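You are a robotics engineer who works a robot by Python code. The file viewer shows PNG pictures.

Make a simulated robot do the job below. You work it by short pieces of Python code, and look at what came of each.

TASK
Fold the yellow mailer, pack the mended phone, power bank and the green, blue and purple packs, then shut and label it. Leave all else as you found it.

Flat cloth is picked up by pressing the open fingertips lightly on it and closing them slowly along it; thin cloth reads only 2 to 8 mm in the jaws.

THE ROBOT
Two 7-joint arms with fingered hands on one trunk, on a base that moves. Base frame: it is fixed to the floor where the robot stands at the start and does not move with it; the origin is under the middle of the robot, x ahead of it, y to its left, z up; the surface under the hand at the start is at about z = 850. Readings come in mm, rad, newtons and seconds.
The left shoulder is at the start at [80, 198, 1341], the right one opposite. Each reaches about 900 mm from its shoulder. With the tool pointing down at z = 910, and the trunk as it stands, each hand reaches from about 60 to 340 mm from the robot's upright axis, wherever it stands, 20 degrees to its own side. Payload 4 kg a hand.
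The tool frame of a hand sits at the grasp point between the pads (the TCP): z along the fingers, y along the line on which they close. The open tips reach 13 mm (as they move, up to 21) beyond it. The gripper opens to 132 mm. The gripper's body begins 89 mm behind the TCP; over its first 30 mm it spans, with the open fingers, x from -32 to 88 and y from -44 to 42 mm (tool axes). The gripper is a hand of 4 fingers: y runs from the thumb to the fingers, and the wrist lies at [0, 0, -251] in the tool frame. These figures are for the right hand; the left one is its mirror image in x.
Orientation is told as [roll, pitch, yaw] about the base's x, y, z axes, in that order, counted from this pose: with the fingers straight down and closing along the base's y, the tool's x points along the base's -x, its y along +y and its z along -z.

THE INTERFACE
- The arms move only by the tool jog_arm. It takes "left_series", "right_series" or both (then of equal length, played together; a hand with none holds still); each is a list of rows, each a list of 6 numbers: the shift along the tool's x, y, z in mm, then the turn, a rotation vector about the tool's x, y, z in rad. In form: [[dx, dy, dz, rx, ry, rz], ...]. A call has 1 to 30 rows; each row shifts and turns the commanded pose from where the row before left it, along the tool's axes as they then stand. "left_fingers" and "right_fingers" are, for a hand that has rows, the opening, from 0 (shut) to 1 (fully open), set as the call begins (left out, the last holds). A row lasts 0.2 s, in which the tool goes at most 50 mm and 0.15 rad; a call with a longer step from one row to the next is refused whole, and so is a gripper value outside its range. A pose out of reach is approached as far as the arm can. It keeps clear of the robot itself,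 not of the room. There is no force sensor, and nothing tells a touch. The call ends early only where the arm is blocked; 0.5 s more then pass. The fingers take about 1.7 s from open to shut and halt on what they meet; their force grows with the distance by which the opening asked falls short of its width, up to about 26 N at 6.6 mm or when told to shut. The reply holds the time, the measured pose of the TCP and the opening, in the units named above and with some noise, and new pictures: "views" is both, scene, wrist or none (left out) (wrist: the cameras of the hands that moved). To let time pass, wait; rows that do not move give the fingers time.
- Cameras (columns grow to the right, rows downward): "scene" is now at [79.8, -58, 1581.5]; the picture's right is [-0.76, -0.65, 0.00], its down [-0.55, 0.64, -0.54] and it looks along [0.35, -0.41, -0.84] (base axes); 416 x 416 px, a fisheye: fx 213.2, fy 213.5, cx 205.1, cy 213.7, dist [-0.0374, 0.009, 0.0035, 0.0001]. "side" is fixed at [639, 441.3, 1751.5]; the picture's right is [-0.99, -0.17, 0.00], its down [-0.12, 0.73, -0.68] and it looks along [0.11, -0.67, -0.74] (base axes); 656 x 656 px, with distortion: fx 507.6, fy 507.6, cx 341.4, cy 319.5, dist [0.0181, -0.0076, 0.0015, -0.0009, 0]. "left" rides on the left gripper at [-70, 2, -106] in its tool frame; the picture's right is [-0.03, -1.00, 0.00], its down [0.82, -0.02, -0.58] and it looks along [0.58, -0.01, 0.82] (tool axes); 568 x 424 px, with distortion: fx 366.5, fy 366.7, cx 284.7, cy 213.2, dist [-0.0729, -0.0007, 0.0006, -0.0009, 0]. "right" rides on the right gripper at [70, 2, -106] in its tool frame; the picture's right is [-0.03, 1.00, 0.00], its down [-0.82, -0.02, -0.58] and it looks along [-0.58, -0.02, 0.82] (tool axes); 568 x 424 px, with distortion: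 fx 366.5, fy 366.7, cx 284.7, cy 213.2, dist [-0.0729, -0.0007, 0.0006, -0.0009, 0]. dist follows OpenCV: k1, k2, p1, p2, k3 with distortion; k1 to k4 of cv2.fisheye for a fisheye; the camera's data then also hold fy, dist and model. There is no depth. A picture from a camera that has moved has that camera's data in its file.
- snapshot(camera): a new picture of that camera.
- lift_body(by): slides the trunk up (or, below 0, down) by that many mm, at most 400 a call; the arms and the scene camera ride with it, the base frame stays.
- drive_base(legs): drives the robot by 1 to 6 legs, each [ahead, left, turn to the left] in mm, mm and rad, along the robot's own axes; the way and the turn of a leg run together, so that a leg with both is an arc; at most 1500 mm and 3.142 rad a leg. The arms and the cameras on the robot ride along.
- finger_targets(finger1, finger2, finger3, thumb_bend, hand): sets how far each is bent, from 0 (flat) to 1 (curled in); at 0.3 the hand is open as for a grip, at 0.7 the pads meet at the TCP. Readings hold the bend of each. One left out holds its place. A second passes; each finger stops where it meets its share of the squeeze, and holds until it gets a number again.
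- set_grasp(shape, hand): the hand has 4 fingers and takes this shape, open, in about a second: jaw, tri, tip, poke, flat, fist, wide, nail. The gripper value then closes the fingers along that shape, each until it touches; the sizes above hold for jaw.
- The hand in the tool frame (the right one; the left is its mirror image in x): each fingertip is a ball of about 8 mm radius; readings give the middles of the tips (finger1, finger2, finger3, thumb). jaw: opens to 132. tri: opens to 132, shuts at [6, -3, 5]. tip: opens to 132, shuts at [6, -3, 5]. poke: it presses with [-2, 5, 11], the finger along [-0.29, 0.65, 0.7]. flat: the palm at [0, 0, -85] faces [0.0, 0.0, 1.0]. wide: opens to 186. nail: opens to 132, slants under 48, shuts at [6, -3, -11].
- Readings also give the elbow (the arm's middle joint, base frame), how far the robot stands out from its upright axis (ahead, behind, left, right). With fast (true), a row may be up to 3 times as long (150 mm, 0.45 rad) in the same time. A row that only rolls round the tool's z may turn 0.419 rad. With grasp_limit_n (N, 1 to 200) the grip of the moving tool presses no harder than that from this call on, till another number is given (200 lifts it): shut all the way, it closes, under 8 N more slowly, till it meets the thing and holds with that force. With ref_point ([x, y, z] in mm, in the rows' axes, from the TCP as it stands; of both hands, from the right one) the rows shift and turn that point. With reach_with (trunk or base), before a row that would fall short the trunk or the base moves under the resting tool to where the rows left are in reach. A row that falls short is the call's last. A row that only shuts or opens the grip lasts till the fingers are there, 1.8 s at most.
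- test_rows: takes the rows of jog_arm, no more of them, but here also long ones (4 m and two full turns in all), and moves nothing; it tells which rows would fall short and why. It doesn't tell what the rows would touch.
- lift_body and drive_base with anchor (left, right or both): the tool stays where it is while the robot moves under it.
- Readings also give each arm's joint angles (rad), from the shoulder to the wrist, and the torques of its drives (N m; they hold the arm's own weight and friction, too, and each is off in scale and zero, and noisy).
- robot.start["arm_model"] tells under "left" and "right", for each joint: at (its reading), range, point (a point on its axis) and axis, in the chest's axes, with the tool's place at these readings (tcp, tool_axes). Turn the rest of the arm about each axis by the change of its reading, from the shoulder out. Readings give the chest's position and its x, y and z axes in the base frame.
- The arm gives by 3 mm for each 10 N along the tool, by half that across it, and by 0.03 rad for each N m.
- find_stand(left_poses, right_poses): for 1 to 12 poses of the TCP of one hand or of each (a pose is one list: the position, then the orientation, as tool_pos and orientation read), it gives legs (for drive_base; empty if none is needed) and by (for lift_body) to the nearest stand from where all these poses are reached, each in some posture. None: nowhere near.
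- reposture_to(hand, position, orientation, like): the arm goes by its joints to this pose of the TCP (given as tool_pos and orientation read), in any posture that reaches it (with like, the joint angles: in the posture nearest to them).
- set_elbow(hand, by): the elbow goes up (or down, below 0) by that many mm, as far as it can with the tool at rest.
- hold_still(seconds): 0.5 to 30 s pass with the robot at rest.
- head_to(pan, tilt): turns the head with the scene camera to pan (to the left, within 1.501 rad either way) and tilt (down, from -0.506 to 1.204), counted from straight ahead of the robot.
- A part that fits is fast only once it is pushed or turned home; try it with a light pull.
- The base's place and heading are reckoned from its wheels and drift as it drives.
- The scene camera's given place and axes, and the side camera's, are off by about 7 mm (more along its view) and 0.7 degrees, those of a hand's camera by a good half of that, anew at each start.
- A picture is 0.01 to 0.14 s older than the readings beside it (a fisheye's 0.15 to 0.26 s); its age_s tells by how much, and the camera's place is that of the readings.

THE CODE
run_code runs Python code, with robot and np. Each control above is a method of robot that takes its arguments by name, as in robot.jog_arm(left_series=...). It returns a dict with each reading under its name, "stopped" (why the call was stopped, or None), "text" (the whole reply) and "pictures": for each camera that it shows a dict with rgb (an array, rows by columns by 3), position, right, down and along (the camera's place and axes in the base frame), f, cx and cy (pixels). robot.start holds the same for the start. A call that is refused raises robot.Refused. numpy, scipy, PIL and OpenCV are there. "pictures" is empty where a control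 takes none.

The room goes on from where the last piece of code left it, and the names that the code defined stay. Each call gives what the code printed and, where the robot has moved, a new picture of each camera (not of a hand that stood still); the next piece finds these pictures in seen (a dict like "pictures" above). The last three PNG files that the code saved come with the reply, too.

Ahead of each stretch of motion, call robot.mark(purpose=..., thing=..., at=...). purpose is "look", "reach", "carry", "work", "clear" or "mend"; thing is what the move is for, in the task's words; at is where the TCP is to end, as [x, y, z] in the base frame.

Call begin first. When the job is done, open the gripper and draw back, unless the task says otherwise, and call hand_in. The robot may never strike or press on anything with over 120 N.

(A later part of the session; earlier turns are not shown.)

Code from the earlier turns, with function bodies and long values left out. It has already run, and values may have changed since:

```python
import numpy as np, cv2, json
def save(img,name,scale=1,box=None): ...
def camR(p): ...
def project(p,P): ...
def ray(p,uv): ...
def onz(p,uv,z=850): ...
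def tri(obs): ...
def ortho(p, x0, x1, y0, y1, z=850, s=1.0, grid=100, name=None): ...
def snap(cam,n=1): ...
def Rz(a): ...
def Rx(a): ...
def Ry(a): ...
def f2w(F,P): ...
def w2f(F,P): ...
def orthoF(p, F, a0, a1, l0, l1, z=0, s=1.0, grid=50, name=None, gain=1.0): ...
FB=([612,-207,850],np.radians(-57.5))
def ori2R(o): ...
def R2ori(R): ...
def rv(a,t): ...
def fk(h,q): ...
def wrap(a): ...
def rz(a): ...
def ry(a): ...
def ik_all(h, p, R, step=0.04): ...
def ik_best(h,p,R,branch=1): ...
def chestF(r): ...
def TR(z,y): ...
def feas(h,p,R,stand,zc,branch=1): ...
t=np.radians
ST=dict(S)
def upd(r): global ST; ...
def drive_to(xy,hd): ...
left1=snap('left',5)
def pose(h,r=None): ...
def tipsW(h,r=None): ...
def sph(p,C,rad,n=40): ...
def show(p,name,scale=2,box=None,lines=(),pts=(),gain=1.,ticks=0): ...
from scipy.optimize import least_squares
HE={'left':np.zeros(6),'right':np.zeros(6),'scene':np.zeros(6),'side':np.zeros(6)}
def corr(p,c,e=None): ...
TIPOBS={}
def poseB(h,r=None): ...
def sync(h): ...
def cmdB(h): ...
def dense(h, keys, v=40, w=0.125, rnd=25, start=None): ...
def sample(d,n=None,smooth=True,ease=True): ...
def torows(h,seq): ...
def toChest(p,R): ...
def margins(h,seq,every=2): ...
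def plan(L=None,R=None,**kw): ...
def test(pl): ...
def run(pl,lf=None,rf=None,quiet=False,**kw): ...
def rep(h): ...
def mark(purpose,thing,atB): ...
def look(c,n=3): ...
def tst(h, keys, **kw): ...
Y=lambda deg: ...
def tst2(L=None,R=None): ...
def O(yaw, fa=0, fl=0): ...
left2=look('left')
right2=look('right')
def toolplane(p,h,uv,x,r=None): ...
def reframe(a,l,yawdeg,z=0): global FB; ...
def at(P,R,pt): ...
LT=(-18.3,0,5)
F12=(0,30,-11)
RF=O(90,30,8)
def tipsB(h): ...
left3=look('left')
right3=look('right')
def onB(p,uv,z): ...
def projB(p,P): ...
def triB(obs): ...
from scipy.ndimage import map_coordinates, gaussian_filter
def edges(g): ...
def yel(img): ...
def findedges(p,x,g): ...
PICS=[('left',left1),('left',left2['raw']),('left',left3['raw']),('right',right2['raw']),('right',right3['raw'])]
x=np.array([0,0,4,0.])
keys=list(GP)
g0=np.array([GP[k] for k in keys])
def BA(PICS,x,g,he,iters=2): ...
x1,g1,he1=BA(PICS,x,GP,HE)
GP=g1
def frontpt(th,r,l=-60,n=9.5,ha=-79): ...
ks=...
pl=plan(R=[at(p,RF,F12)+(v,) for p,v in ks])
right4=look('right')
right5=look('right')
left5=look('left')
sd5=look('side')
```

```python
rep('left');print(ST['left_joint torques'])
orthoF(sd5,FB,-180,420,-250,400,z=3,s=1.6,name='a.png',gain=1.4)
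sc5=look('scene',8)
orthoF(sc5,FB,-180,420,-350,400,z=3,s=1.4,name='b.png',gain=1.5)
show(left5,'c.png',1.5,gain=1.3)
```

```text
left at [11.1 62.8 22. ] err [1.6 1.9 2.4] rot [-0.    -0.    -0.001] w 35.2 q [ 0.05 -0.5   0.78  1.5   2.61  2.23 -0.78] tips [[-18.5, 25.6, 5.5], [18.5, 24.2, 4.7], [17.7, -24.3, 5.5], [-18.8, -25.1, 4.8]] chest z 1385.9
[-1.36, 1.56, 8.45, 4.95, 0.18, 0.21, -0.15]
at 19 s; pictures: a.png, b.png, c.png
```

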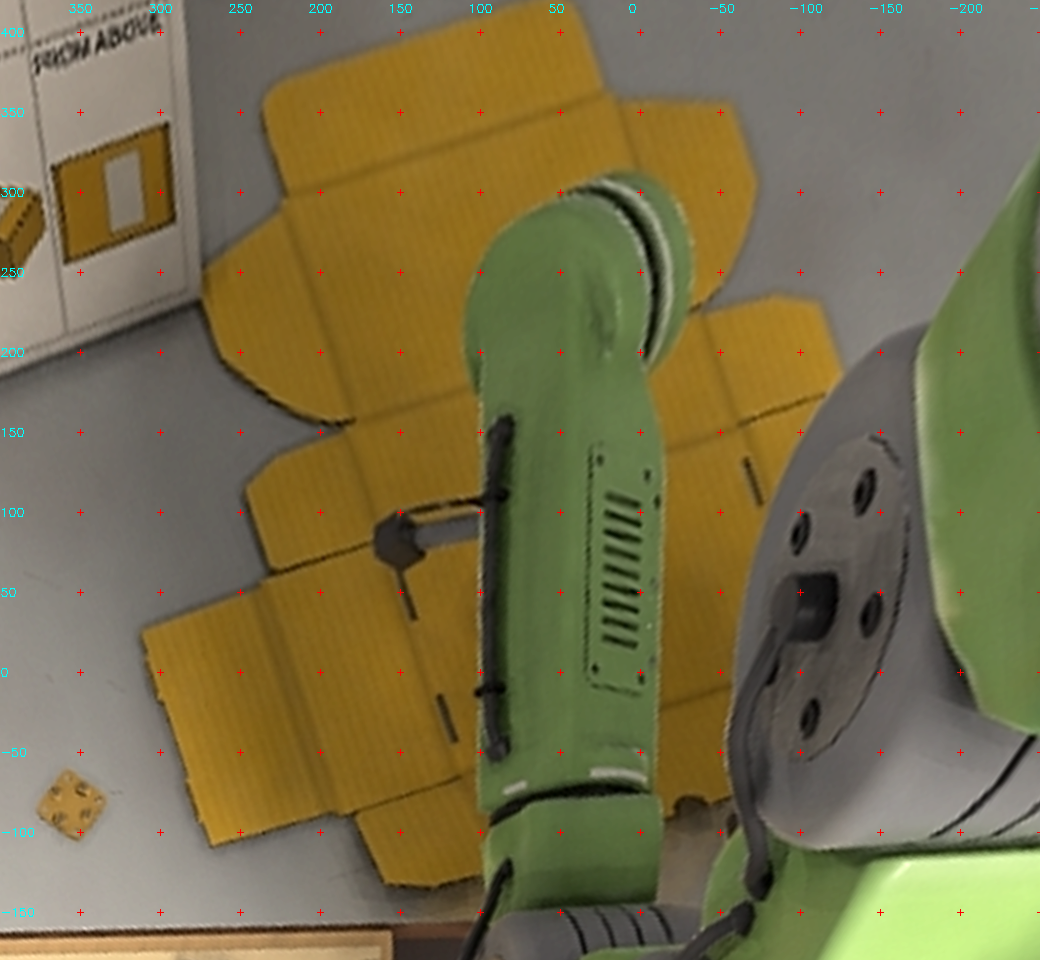

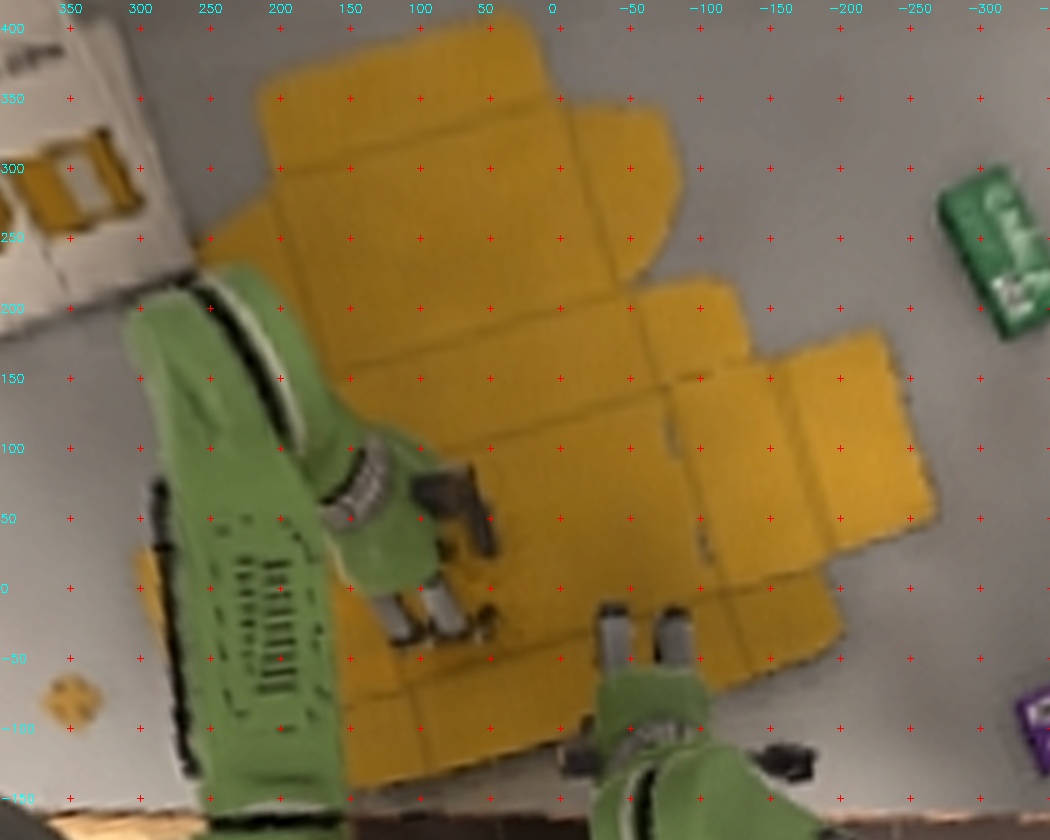

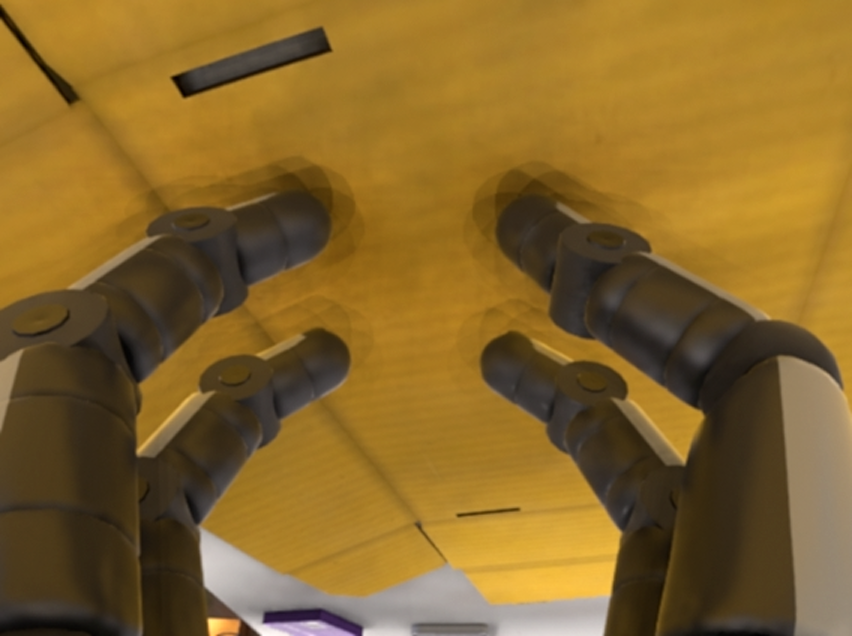

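```python
ANG0=dict(F=0,B=0,Lid=0,T=0,eFL=0,eFR=0,eBL=0,eBR=0,dL=0,dR=0,AL=0,AR=0,SL=0,SR=0,IL=0,IR=0)
ZT=3.0;ZH=1.6
def hinge(pt,ax,deg):
    R=rv(np.array(ax,float),t(deg));pt=np.array([pt[0],pt[1],ZH]);M=np.eye(4);M[:3,:3]=R;M[:3,3]=pt-R@pt;return M
def frames(A,x=(0,0,0)):
    A={**ANG0,**A};B0=np.eye(4);B0[:3,:3]=rz(t(x[2]));B0[:2,3]=x[:2]
    M={'base':B0};M['F']=B0@hinge((-76.5,0),(0,1,0),A['F']);M['B']=B0@hinge((76.5,0),(0,-1,0),A['B'])
    M['Lid']=M['B']@hinge((153,0),(0,-1,0),A['Lid']);M['T']=M['Lid']@hinge((300.5,0),(0,-1,0),A['T'])
    for s,n in ((1,'L'),(-1,'R')):
        ax=(s,0,0)
        M['eF'+n]=M['F']@hinge((0,s*117),ax,A['eF'+n]);M['eB'+n]=M['B']@hinge((0,s*117),ax,A['eB'+n]);M['d'+n]=M['Lid']@hinge((0,s*109),ax,A['d'+n])
        M['A'+n]=B0@hinge((0,s*119.5),ax,A['A'+n]);M['S'+n]=M['A'+n]@hinge((0,s*197),ax,A['S'+n]);M['I'+n]=M['S'+n]@hinge((0,s*205),ax,A['I'+n])
    return M
POLY={'base':[(-76.5,-119.5),(76.5,-119.5),(76.5,119.5),(-76.5,119.5)],'F':[(-76.5,-117),(-153.3,-117),(-153.3,-10),(-144,-6),(-144,6),(-153.3,10),(-153.3,117),(-76.5,117)],'B':[(76.5,-117),(153,-117),(153,117),(76.5,117)],
 'Lid':[(153,-109),(300.5,-109),(300.5,109),(153,109)],'T':[(300.5,-104.4),(357,-104.4),(368,-99),(373,-88),(373,88),(368,99),(357,104.4),(300.5,104.4)]}
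for s,n in ((1,'L'),(-1,'R')):
    for u,f in ((-1,'eF'),(1,'eB')): POLY[f+n]=[(u*80.5,s*117),(u*80.5,s*187),(u*84,s*189.7),(u*136.5,s*189.7),(u*149,s*165),(u*151,s*117)]
    POLY['d'+n]=[(154,s*109),(162,s*131),(178,s*150),(217,s*176.4),(271,s*176.4),(295,s*109)]
    POLY['A'+n]=[(-78,s*119.5),(78,s*119.5),(78,s*197),(-78,s*197)];POLY['S'+n]=[(-73.5,s*197),(73.5,s*197),(73.5,s*205),(-73.5,s*205)]
    POLY['I'+n]=[(-73.5,s*205),(73.5,s*205),(70.6,s*279.4),(55,s*279.4),(55,s*282.5),(27,s*282.5),(27,s*279.4),(-27,s*279.4),(-27,s*282.5),(-55,s*282.5),(-55,s*279.4),(-70.6,s*279.4)]
SLOTS=[[(u*24.7,s*112.5),(u*56.4,s*112.5),(u*56.4,s*117),(u*24.7,s*117)] for u in (1,-1) for s in (1,-1)]
def ptsOn(M,pts,z=ZT):
    P=np.array([[q[0],q[1],q[2] if len(q)>2 else z,1] for q in pts],float);return (P@M.T)[:,:3]
def loop(P,n=6):
    P=np.vstack([P,P[:1]]);return np.vstack([np.linspace(a,b,n) for a,b in zip(P[:-1],P[1:])])
def wire(p,A,x=(0,0,0),only=None,z=ZT):
    M=frames(A,x);L=[projB(p,loop(ptsOn(M[k],POLY[k],z))) for k in POLY if only is None or k in only]
    return L+[projB(p,loop(ptsOn(M['base'],s),2)) for s in SLOTS]
def fit(obs,A,x,free,freex=True,pr=True):
    # obs: (picture, panel, point on blank or (point,point) for a line, pixel)
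    def un(v): return {**A,**dict(zip(free,v[3:]))},(v[:3] if freex else x)
    def res(v):
        A2,x2=un(v);M=frames(A2,x2);o=[]
        for p,k,q,uv in obs:
            if isinstance(q[0],(tuple,list)):
                P=ptsOn(M[k],q);c=w2f(FB,p['position']);n=np.cross(P[0]-c,P[1]-c);n/=np.linalg.norm(n)
                o.append([p['f']*(ray(p,uv)[0]@Rz(FB[1]))@n])
            else: o.append(np.nan_to_num(projB(p,ptsOn(M[k],[q]))[0]-uv,nan=500))
        return np.r_[np.concatenate(o),(v[:3]-x)*0.005]
    s=least_squares(res,np.r_[x,[A.get(k,0) for k in free]].astype(float));A2,x2=un(s.x)
    if pr: print('x',np.round(x2,1),{k:round(float(A2[k]),1) for k in free},'res',s.fun[:-3].round(1))
    return A2,np.array(x2)
u=lambda x,y:(x/1.5,y/1.5)
obs=[(left5,'base',(-56.4,117),u(171,77)),(left5,'base',(-24.7,117),u(322,27)),(left5,'base',(-56.4,112.5),u(185,97)),(left5,'base',(-24.7,112.5),u(332,50)),(left5,'base',(-56.4,-115),u(457,515)),(left5,'base',(-24.7,-115),u(520,510))]
A,X=fit(obs,{},(45,15,15),[])
obs=[(right4,'base',(24.7,-117),u(173,45)),(right4,'base',(56.4,-117),u(133,63)),(right4,'base',(-24.7,-117),u(253,10)),(right4,'base',(-24.7,112.5),u(388,440)),(right4,'base',(-56.4,112.5),u(509,469)),(right4,'F',((-153.3,-100),(-153.3,100)),u(472,10)),(right4,'F',((-153.3,-100),(-153.3,100)),u(535,240)),(right4,'F',((-153.3,-100),(-153.3,100)),u(618,600))]
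A4,X4=fit(obs[:3]+obs[5:],{'F':60},X,['F'])
obs=[(right5,'base',(24.7,-117),(67,24)),(right5,'base',(56.4,-117),(47,35)),(right5,'base',(-24.7,-117),(106,3)),(right5,'F',((-153.3,-100),(-153.3,100)),(284,5)),(right5,'F',((-153.3,-100),(-153.3,100)),(324,150)),(right5,'F',((-153.3,-100),(-153.3,100)),(366,300))]
A5,X5=fit(obs,{'F':20},X,['F'])
show(right4,'a.png',1.5,gain=1.5,lines=wire(right4,A4,X4));show(right5,'b.png',1.5,gain=1.5,lines=wire(right5,A5,X5));
```

```text
x [52.7 12.8 17. ] {} res [-0.2 -0.2  0.4 -0.4 -0.7  0.4  0.3  0.3 -0.   0.7  0.2 -0.3]
x [56.4 15.3 17.5] {'F': 40.4} res [ 0.8 -0.2  2.1 -0.  -2.  -0.1  1.1 -1.2 -0. ]
x [49.6 14.3 16.4] {'F': 17.1} res [-0.2  0.2 -0.4  0.5  0.4 -0.5 -0.3  0.7 -0.5]
at 19 s; pictures: a.png, b.png
```

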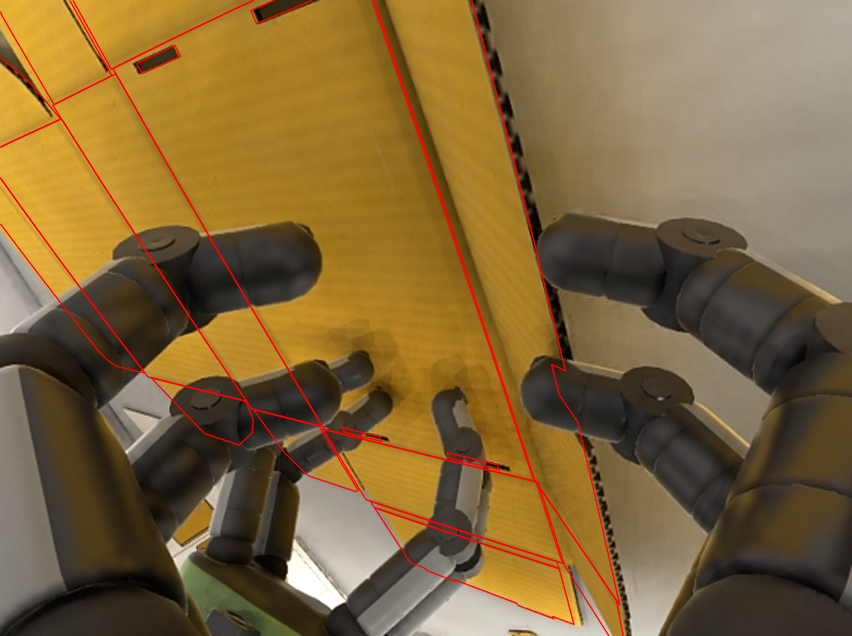

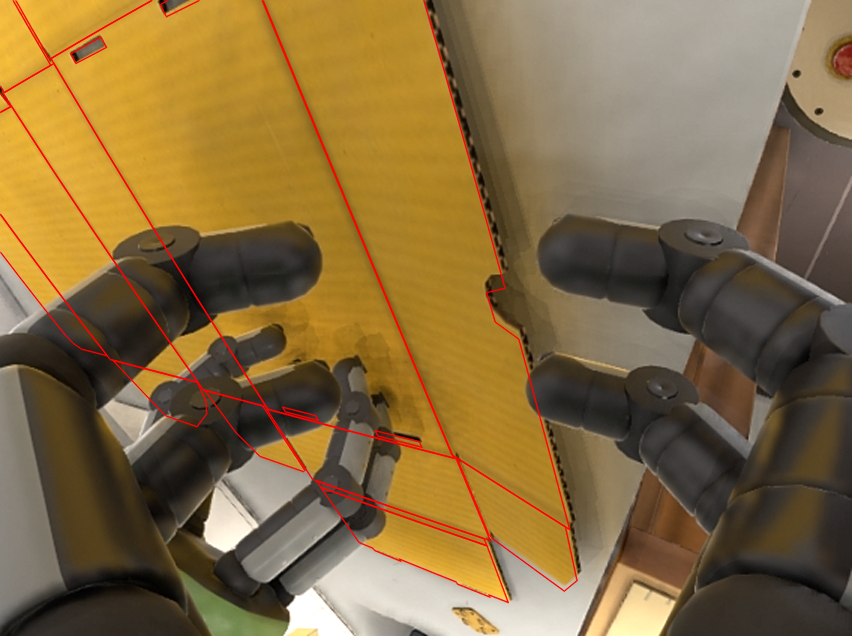

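```python
FT=(list(FB[0]),FB[1])
reframe(51,13.5,16.7)
RL=O(90,0,-20);RF=O(90,20,12)
def frontpt(th,r,l=-50,n=9.5,ha=-77.5):
    th=t(th);return np.array([ha-r*np.cos(th)-n*np.sin(th),l,2+r*np.sin(th)-n*np.cos(th)])
pL,RLc=cmdB('left');print(pL,tipsB('right').round(1))
Lk=[(pL+[0,0,14],None,8),at((22,48,26),RL,LT)+(20,),at((22,48,14),RL,LT)+(8,),at((22,48,9),RL,LT)+(3,)]
Rk=[at((-178,-45,40),O(84,25,10),F12)+(20,),at((-172,-50,16),RF,F12)+(12,),at((-146,-50,15),RF,F12)+(8,)]
print(tst2(L=[k[:2] for k in Lk],R=[k[:2] for k in Rk]+[at(frontpt(th,68-0.14*(th-17)),RF,F12) for th in (30,60,90,120,140)]))
print([(RF@(np.array(x)-F12)).round(1) for x in ST['right_fingertips']])
```

```text
[-26.17221854  57.36635164  19.56601766] [[-187.6  -39.4   58.5]
 [-178.6   -4.9   60.2]
 [-129.7  -22.1   91.9]
 [-139.3  -55.4   86.8]]
every row is in reach
[array([  1.1, -17.4,  -2.4]), array([-0.6, 18. ,  1.9]), array([55.9, 15.3, 23.8]), array([ 56.2, -19. ,  16.3])]
at 19 s; pictures: scene, side
```

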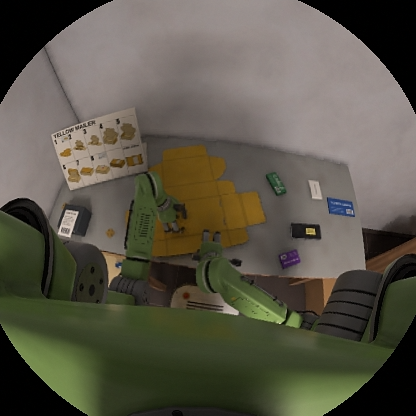

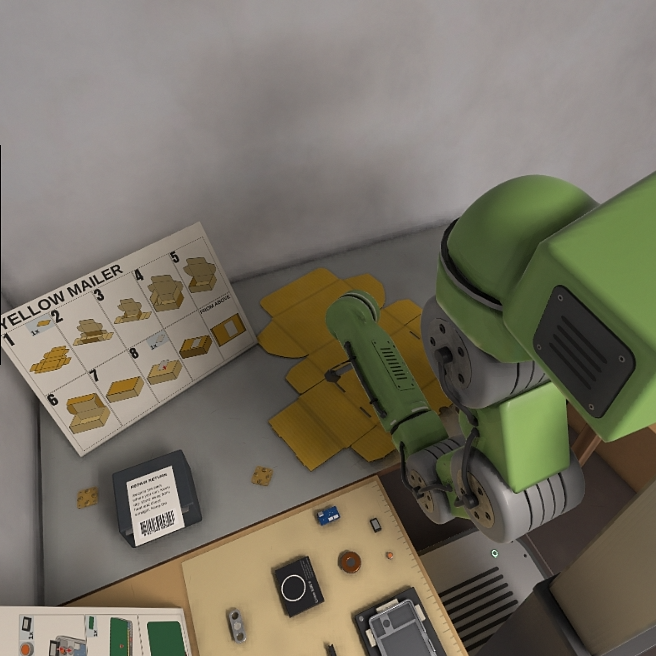

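```python
RF=O(90,20,7)
Rk=[at((-180,-45,38),O(84,25,8),F12)+(20,),at((-171,-50,12),RF,F12)+(12,)]
print(tst2(L=[k[:2] for k in Lk],R=[k[:2] for k in Rk]+[at(frontpt(th,68-0.14*(th-17)),RF,F12) for th in (30,60,90,120,140)]))
pl=plan(L=Lk,R=Rk)
mark('mend','yellow mailer: hold the base, get under the front wall',pl['right'][-1][0])
r=run(pl);print(tipsB('left').round(1),tipsB('right').round(1),r['left_joint torques'])
right6=look('right');left6=look('left')
show(right6,'a.png',1.5,gain=1.5,lines=wire(right6,{'F':17}));
```

```text
every row is in reach
left at [24.7 34.4 23.7] err [2.7 1.9 3.7] rot [ 0.    -0.002  0.003] w 27.8 q [ 0.07 -0.35  0.67  1.46  2.78  2.08 -0.41] tips [[-18.4, 14.2, 2.2], [17.7, 13.6, 2.0], [18.6, -13.9, 1.7], [-17.6, -18.5, 3.5]] chest z 1385.9
right at [-138.9  -50.4   12.3] err [ 0.2 -1.   0.4] rot [-0.002 -0.002  0.002] w 42.6 q [-0.77 -0.62  0.48  1.89  2.59  1.66 -0.04] tips [[17.6, 29.2, -11.8], [-18.0, 30.6, -9.4], [-17.7, -30.1, -11.2], [17.3, -29.0, -10.9]] chest z 1385.9
[[10.5 50.9 15.3]
 [11.2 17.  27.8]
 [38.7 16.4 28.5]
 [43.2 49.8 14.4]] [[-170.   -68.7   11.3]
 [-171.3  -33.    12.6]
 [-114.8  -34.6   35. ]
 [-115.   -69.3   30.4]] [-2.02, 2.19, 8.37, 5.52, 0.45, 0.5, -0.04]
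at 22 s; pictures: scene, right, left, side, a.png
```

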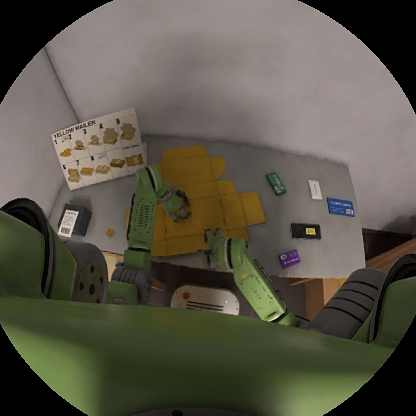

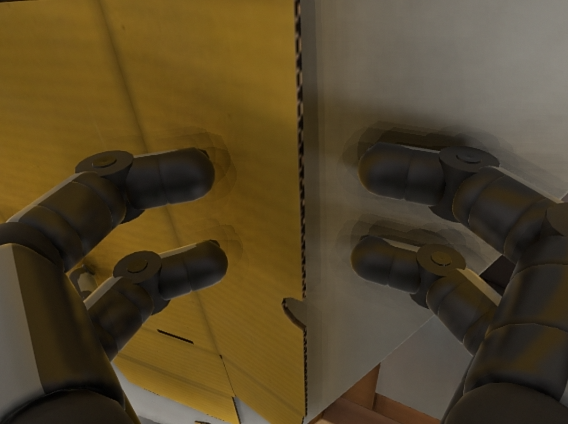

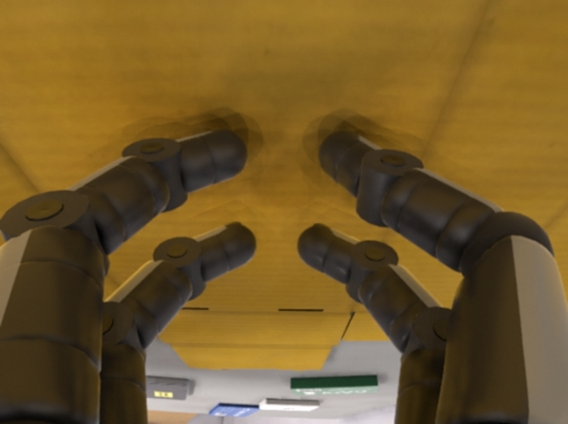

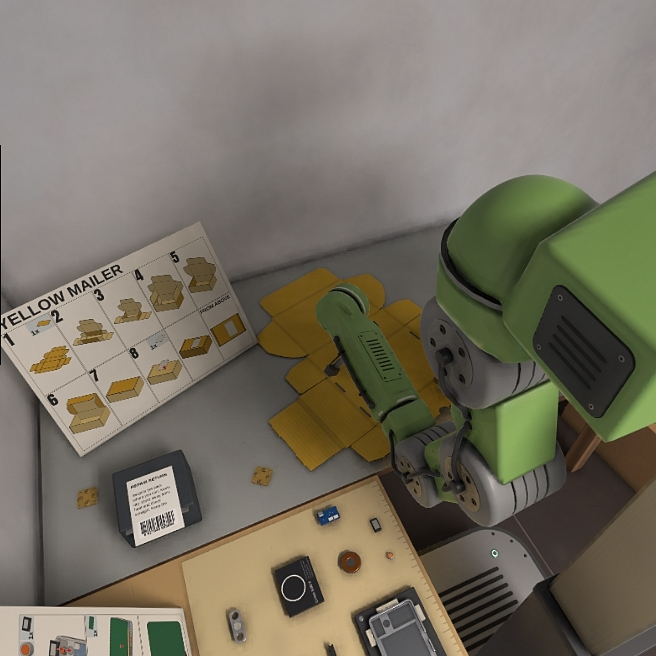

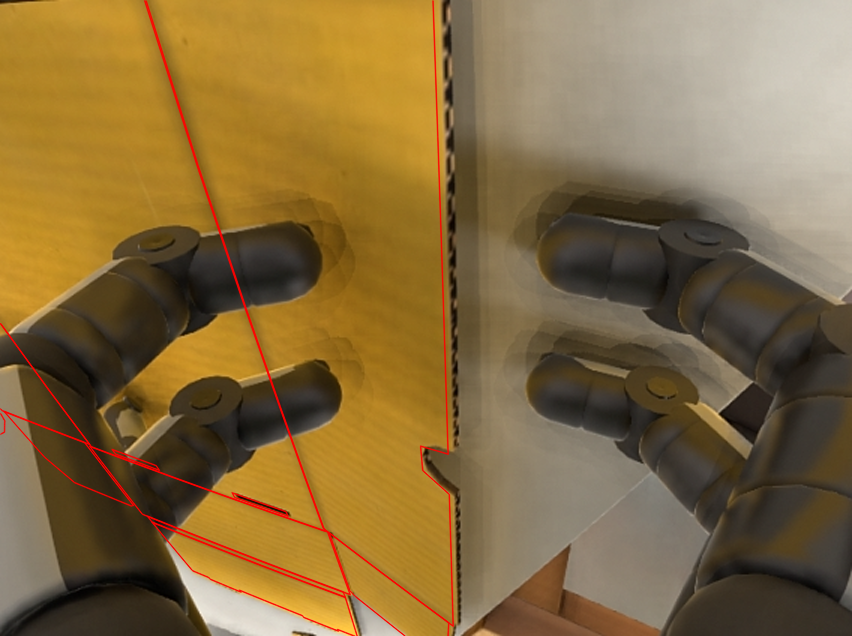

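```python
a=[snap('left')['rgb'].astype(float) for i in range(3)];print(np.abs(cv2.blur(a[0]-a[2],(5,5))).max())
show(right6,'a.png',4,(130,270,350,424),gain=1.6,ticks=10,lines=wire(right6,{'F':17}))
show(right6,'b.png',4,(80,0,340,120),gain=1.6,ticks=10,lines=wire(right6,{'F':17}));
```

```text
32.84
at 22 s; pictures: a.png, b.png
```

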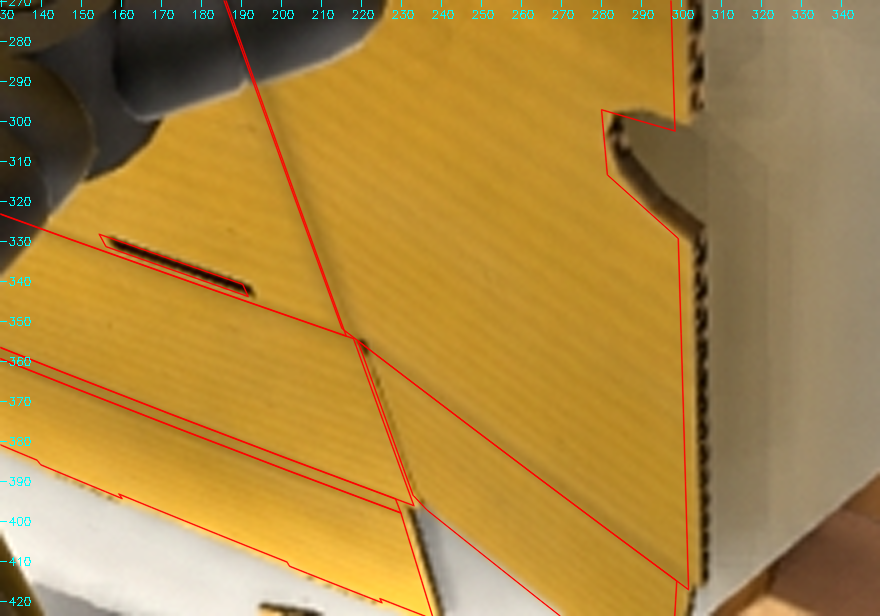

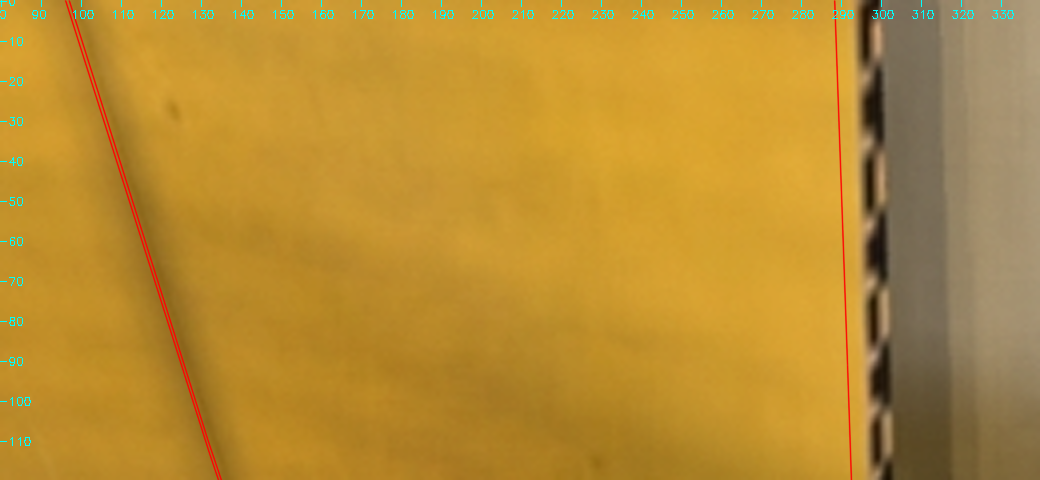

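```python
def frontpt(th,r=None,l=-50,n=9.5,ha=-78):
    r=r or 68-0.14*(th-17)
    th=t(th);return np.array([ha-r*np.cos(th)-n*np.sin(th),l,2+r*np.sin(th)-n*np.cos(th)])
pl=plan(R=[at((-147,-50,11.5),RF,F12)+(10,)]+[at(frontpt(th),RF,F12)+(13,) for th in (25,40,55,70)])
mark('work','yellow mailer: front wall',pl['right'][-1][0])
r=run(pl);rep('left');right7=look('right')
show(right7,'a.png',1.5,gain=1.5,lines=wire(right7,{'F':70},(-1.5,0,0)));
```

```text
right at [-78.7 -49.7  54.1] err [-3.  -0.3 -1.5] rot [ 0.    -0.002  0.003] w 43.7 q [-0.67 -0.48  0.6   1.79  2.53  1.87 -0.24] tips [[18.1, 29.8, -11.1], [-17.8, 30.6, -11.1], [-17.7, -30.1, -11.2], [17.3, -29.0, -10.9]] chest z 1384.4
left at [24.4 33.6 23.7] err [2.4 1.  3.7] rot [ 0.002 -0.003  0.005] w 32.6 q [ 0.07 -0.35  0.68  1.46  2.77  2.09 -0.41] tips [[-17.6, 25.4, 5.0], [17.5, 23.8, 4.8], [18.2, -24.3, 5.1], [-18.3, -27.7, 5.8]] chest z 1384.4
at 24 s; pictures: scene, right, left, side, a.png
```

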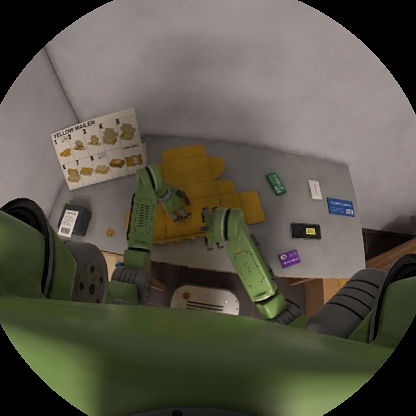

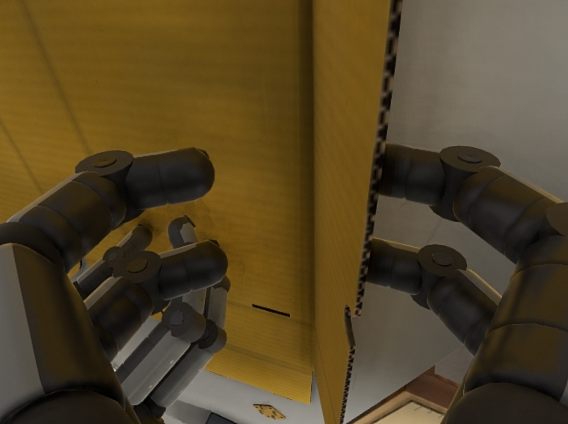

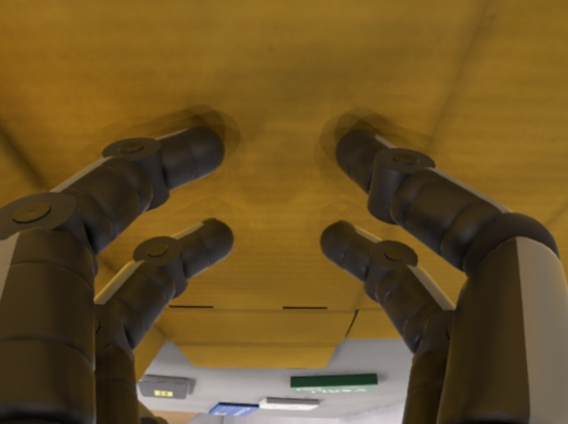

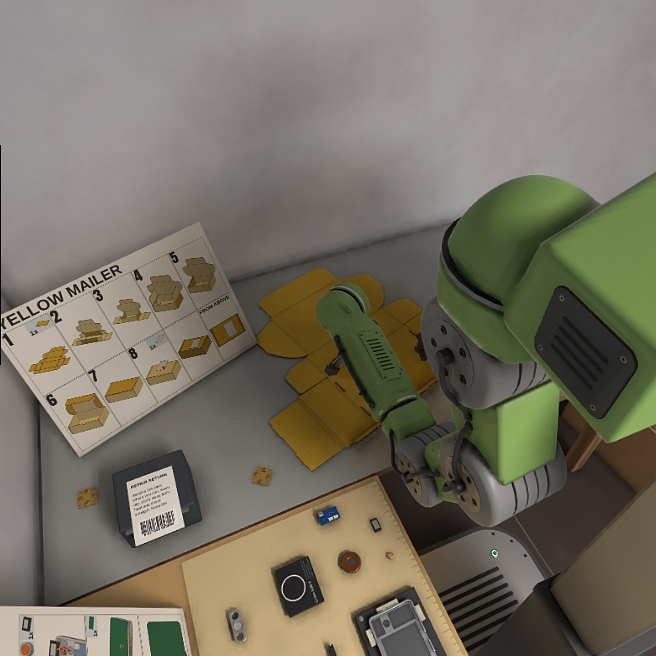

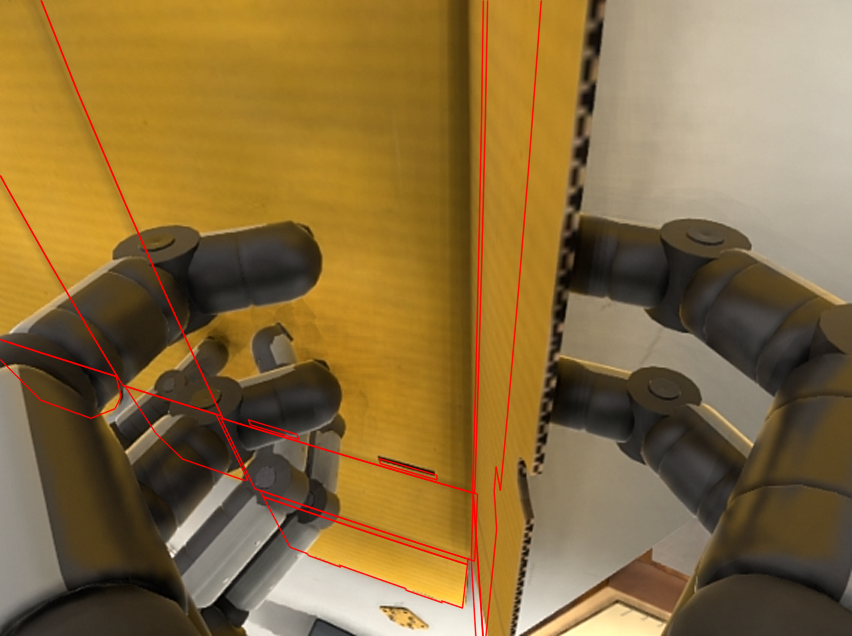

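```python
pl=plan(R=[at(frontpt(th),RF,F12)+(14,) for th in (85,100,112,122)])
r=run(pl);rep('left');right8=look('right')
r=run(plan(R=[at(frontpt(th),RF,F12)+(14,) for th in (105,90,76)]));rep('left');right9=look('right')
show(right8,'a.png',1.5,gain=1.5,lines=wire(right8,{'F':115},(-1.5,0,0),only=['base','F','eFL']));
show(right9,'b.png',1.5,gain=1.5,lines=wire(right9,{'F':90},(-1.5,0,0),only=['base','F','eFL']));
```

```text
right at [-27.3 -48.2  54.2] err [-1.4  1.2  2. ] rot [-0.001  0.005  0.005] w 42.5 q [-0.62 -0.32  0.59  1.64  2.56  1.87 -0.29] tips [[18.1, 29.8, -11.1], [-17.9, 27.8, -11.3], [-17.7, -30.1, -11.2], [17.3, -29.0, -10.9]] chest z 1384.4
left at [24.2 33.5 23.3] err [2.2 1.  3.3] rot [0.001 0.001 0.004] w 32.8 q [ 0.07 -0.35  0.68  1.46  2.77  2.09 -0.41] tips [[-17.5, 24.1, 4.4], [17.5, 23.8, 4.8], [18.2, -24.3, 5.1], [-17.9, -24.3, 5.3]] chest z 1384.4
right at [-71.4 -48.5  57.5] err [-1.6  0.8 -0.1] rot [0.    0.    0.002] w 42.5 q [-0.66 -0.46  0.6   1.77  2.53  1.87 -0.25] tips [[17.8, 28.7, -10.6], [-17.5, 30.3, -11.5], [-17.7, -30.1, -11.2], [17.3, -29.0, -10.9]] chest z 1385.3
left at [24.6 33.6 23.3] err [2.6 1.  3.3] rot [0.001 0.001 0.006] w 32.9 q [ 0.07 -0.35  0.68  1.46  2.77  2.09 -0.41] tips [[-18.5, 24.2, 5.1], [17.5, 23.8, 4.8], [18.2, -24.3, 5.1], [-17.9, -24.3, 5.3]] chest z 1385.3
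at 27 s; pictures: scene, right, side, a.png, b.png
```

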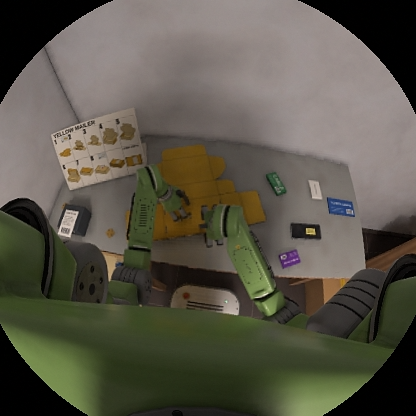

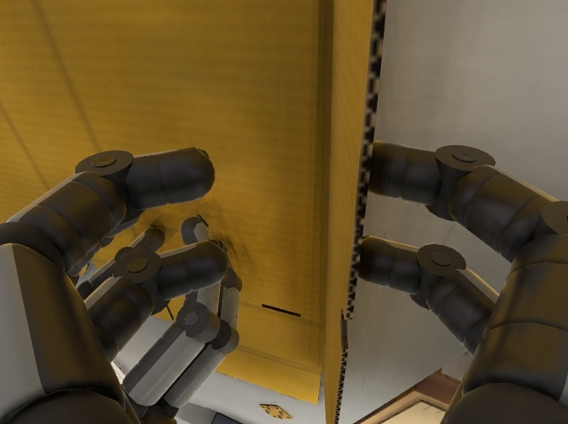

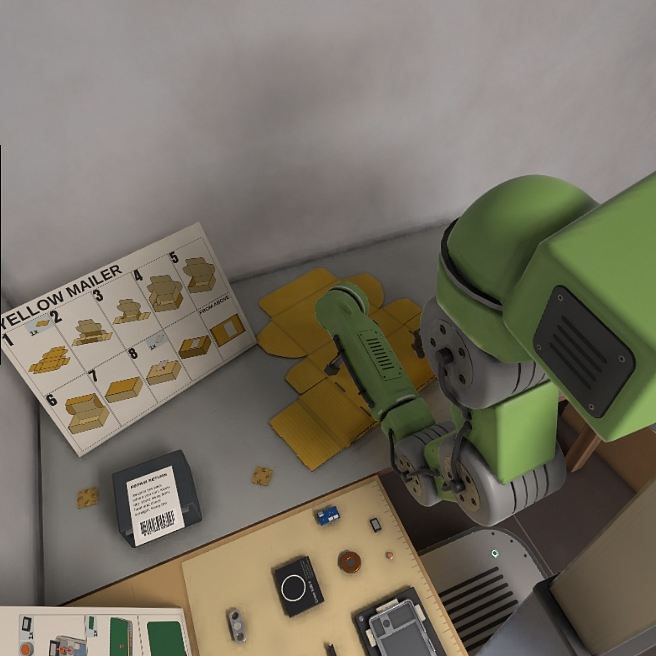

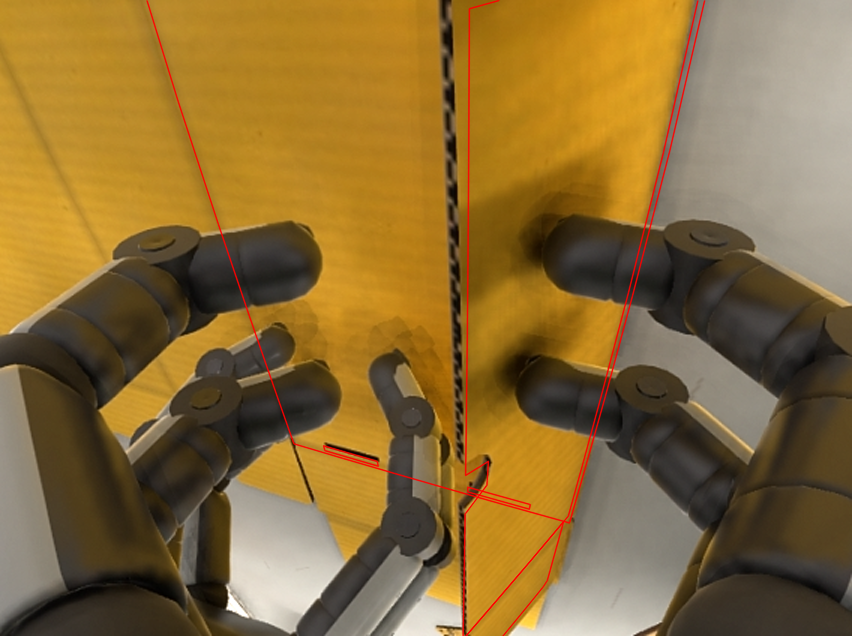

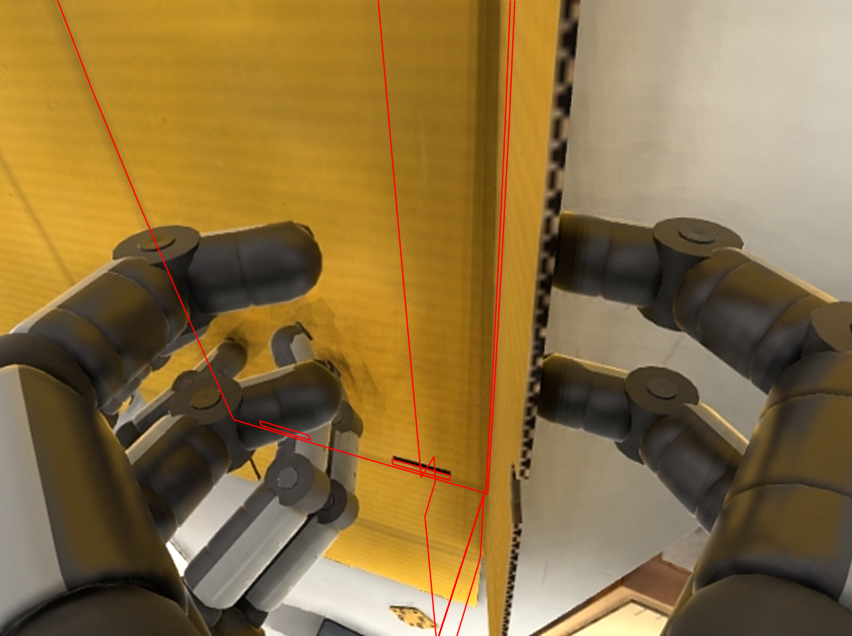

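```python
r=run(plan(R=[at(frontpt(th,n=n),RF,F12)+(10,) for th,n in ((62,10),(50,11))]));right10=look('right')
def edgepts(p,rows,x0,x1,side=1):
    # yellow-to-dark transition along picture rows
    Yl=yel(p['rgb']);o=[]
    for v in rows:
        y=Yl[v-2:v+3,x0:x1].mean(0);y=y if side>0 else y[::-1];k=np.argmax(y<0.5*np.median(y[:5]));o.append((x0+k-.5 if side>0 else x1-1-k+.5,v))
    return o
FE=((-153.3,-100),(-153.3,100))
for p,x0,x1,sd in ((right7,330,420,1),(right8,260,330,1),(right9,335,420,1),(right10,280,420,1)):
    e=edgepts(p,[10,50,90],x0,x1,sd);print(e);A,_=fit([(p,'F',FE,uv) for uv in e],{'F':70},(-1.5,0,0),['F'],False)
show(right10,'a.png',1.5,gain=1.5,lines=wire(right10,A,(-1.5,0,0),only=['base','F','eFL']));
```

```text
right at [-96.3 -47.5  44.7] err [-1.1  1.8  1.3] rot [0.    0.    0.002] w 43.0 q [-0.7  -0.52  0.56  1.83  2.55  1.81 -0.18] tips [[17.6, 30.4, -10.8], [-17.5, 30.3, -11.5], [-17.7, -30.1, -11.2], [17.3, -29.0, -10.9]] chest z 1385.3
[(np.float64(390.5), 10), (np.float64(386.5), 50), (np.float64(382.5), 90)]
x [-1.5  0.   0. ] {'F': 65.7} res [ 0.8  0.1 -0.9]
[(np.float64(292.5), 10), (np.float64(294.5), 50), (np.float64(295.5), 90)]
x [-1.5  0.   0. ] {'F': 119.0} res [ 0.6 -0.3 -0.3]
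[(np.float64(373.5), 10), (np.float64(369.5), 50), (np.float64(366.5), 90)]
x [-1.5  0.   0. ] {'F': 73.2} res [ 0.1  0.3 -0.5]
[(np.float64(319.5), 10), (np.float64(319.5), 50), (np.float64(319.5), 90)]
x [-1.5  0.   0. ] {'F': 60.0} res [ 0.4  0.  -0.5]
at 29 s; pictures: scene, right, side, a.png
```

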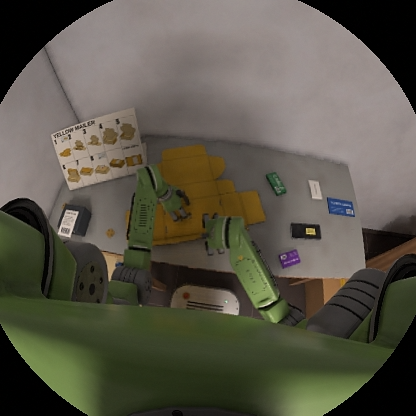

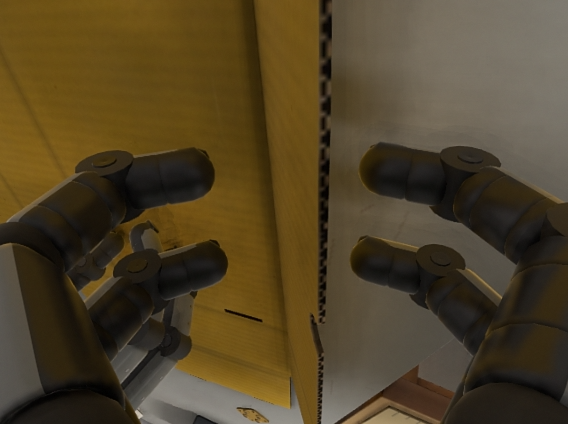

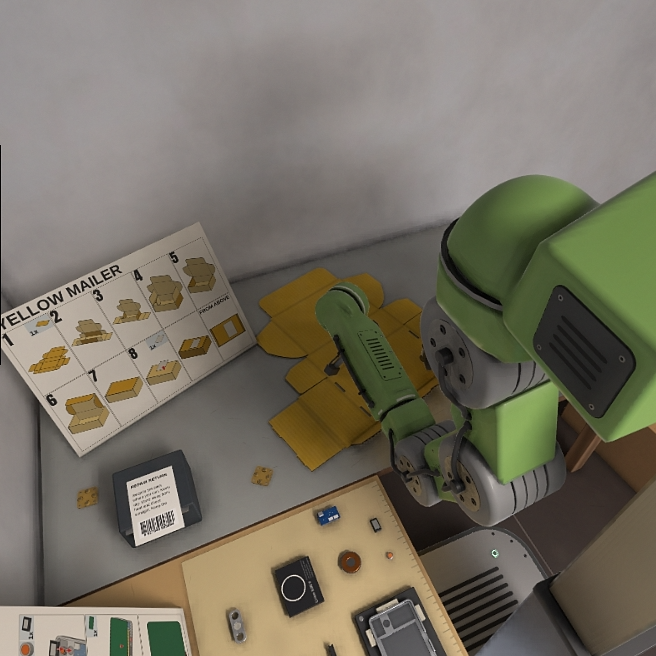

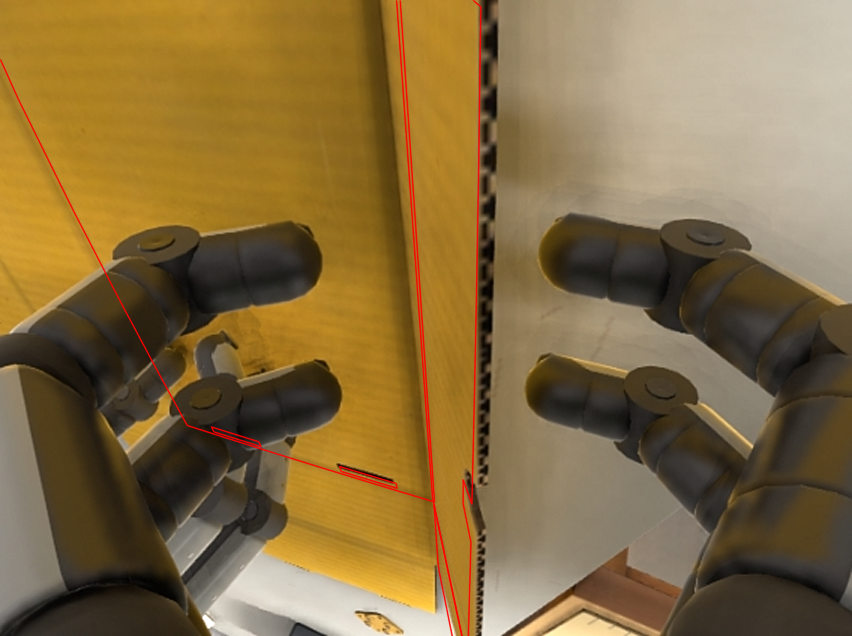

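```python
FCUR=(list(FB[0]),FB[1])
def setF(a,l,yaw):
    global FB
    FB=(list(f2w(FT,[a,l,0])),FT[1]+t(yaw))
def m1(h,p,R,dz=0):
    pc,Rc=toChest(p,R);m,q,j=ik_best(h,pc-[0,0,dz],Rc,1);return '%.2f/j%d'%(m,j)+('' if q is None else ' j2=%.2f j7=%.1f'%(q[1],q[6]))
def backpt(th,r=91,u=116,n=9.5):
    th=t(th);return np.array([76.5+r*np.cos(th)+n*np.sin(th),-u,2+r*np.sin(th)-n*np.cos(th)])
TH=(17.6,-74,5)
for (a,l,yw) in [(-30,5,0),(-50,5,0),(-50,5,-6)]:
    setF(a,l,yw);print('blank',a,l,yw)
    for tilt in (75,60):
        RK=O(0,0,tilt)
        for dz in (0,-80):
            print(' tilt',tilt,'dz',dz,[m1('right',*at(P,RK,TH),dz) for P in [(226,-190,10),backpt(3),backpt(45),backpt(90),backpt(160)]])
    print(' L',[m1('left',*k) for k in [at((-35,40,9),O(90,12,-30),LT),at((-40,0,9),O(180,15,0),(-18,0,5)),at((0,245,9),O(90,0,-15),LT)]])
FB=FCUR
```

```text
blank -30 5 0
 tilt 75 dz 0 ['-9.00/j0', '0.36/j5 j2=0.31 j7=0.5', '0.33/j5 j2=-0.02 j7=0.7', '0.30/j5 j2=-0.42 j7=0.7', '0.26/j5 j2=-0.75 j7=0.5']
 tilt 75 dz -80 ['0.21/j5 j2=0.54 j7=0.5', '0.33/j5 j2=0.07 j7=0.7', '0.31/j5 j2=-0.15 j7=0.8', '0.27/j5 j2=0.06 j7=1.1', '0.23/j5 j2=-0.86 j7=0.7']
 tilt 60 dz 0 ['0.14/j5 j2=0.55 j7=0.6', '0.22/j4 j2=0.10 j7=0.8', '0.18/j4 j2=-0.14 j7=0.8', '0.12/j5 j2=-0.53 j7=0.9', '0.15/j5 j2=-0.90 j7=0.8']
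 tilt 60 dz -80 ['0.07/j5 j2=0.36 j7=0.7', '0.17/j5 j2=-0.04 j7=0.8', '0.11/j5 j2=-0.22 j7=0.9', '0.04/j5 j2=-0.54 j7=1.0', '0.07/j5 j2=-0.97 j7=0.9']
 L ['-0.18/j5 j2=-0.60 j7=-0.8', '0.48/j5 j2=-0.62 j7=1.5', '0.42/j6 j2=-0.46 j7=-1.5']
blank -50 5 0
 tilt 75 dz 0 ['0.24/j5 j2=0.84 j7=0.3', '0.36/j5 j2=0.16 j7=0.5', '0.32/j5 j2=-0.13 j7=0.6', '0.28/j3 j2=-0.52 j7=0.7', '0.25/j5 j2=-0.86 j7=0.5']
 tilt 75 dz -80 ['0.19/j5 j2=0.38 j7=0.5', '0.32/j5 j2=-0.05 j7=0.7', '0.30/j5 j2=-0.25 j7=0.8', '0.27/j5 j2=0.15 j7=1.1', '0.21/j5 j2=-0.93 j7=0.7']
 tilt 60 dz 0 ['0.12/j5 j2=0.38 j7=0.6', '0.22/j4 j2=-0.02 j7=0.8', '0.18/j5 j2=-0.26 j7=0.8', '0.12/j3 j2=-0.64 j7=0.9', '0.15/j5 j2=-0.98 j7=0.8']
 tilt 60 dz -80 ['0.06/j5 j2=0.23 j7=0.7', '0.17/j5 j2=-0.16 j7=0.8', '0.10/j5 j2=-0.34 j7=0.9', '0.04/j5 j2=-0.66 j7=1.0', '0.07/j5 j2=-1.05 j7=0.9']
 L ['-0.17/j5 j2=-0.51 j7=-0.8', '0.47/j4 j2=-0.61 j7=1.5', '0.41/j6 j2=-0.52 j7=-1.5']
blank -50 5 -6
 tilt 75 dz 0 ['0.26/j5 j2=0.38 j7=0.4', '0.40/j5 j2=-0.03 j7=0.6', '0.37/j5 j2=-0.32 j7=0.7', '0.33/j5 j2=-0.63 j7=0.8', '0.31/j2 j2=-0.85 j7=0.7']
 tilt 75 dz -80 ['0.23/j5 j2=0.14 j7=0.6', '0.37/j5 j2=-0.24 j7=0.7', '0.34/j5 j2=-0.42 j7=0.9', '0.31/j5 j2=-0.67 j7=1.0', '0.28/j5 j2=-0.85 j7=0.9']
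 tilt 60 dz 0 ['0.15/j5 j2=0.15 j7=0.6', '0.26/j5 j2=-0.20 j7=0.8', '0.19/j5 j2=-0.43 j7=0.9', '0.15/j5 j2=-0.77 j7=1.0', '0.17/j2 j2=-0.98 j7=1.0']
 tilt 60 dz -80 ['0.09/j5 j2=0.02 j7=0.7', '0.19/j5 j2=-0.35 j7=0.9', '0.12/j3 j2=-0.50 j7=1.0', '0.07/j5 j2=-0.78 j7=1.1', '0.10/j5 j2=-1.02 j7=1.1']
 L ['-0.12/j5 j2=-0.59 j7=-1.0', '0.44/j4 j2=-0.61 j7=1.4', '0.42/j5 j2=-0.50 j7=-1.5']
at 29 s; pictures: none, as the robot has not moved
```

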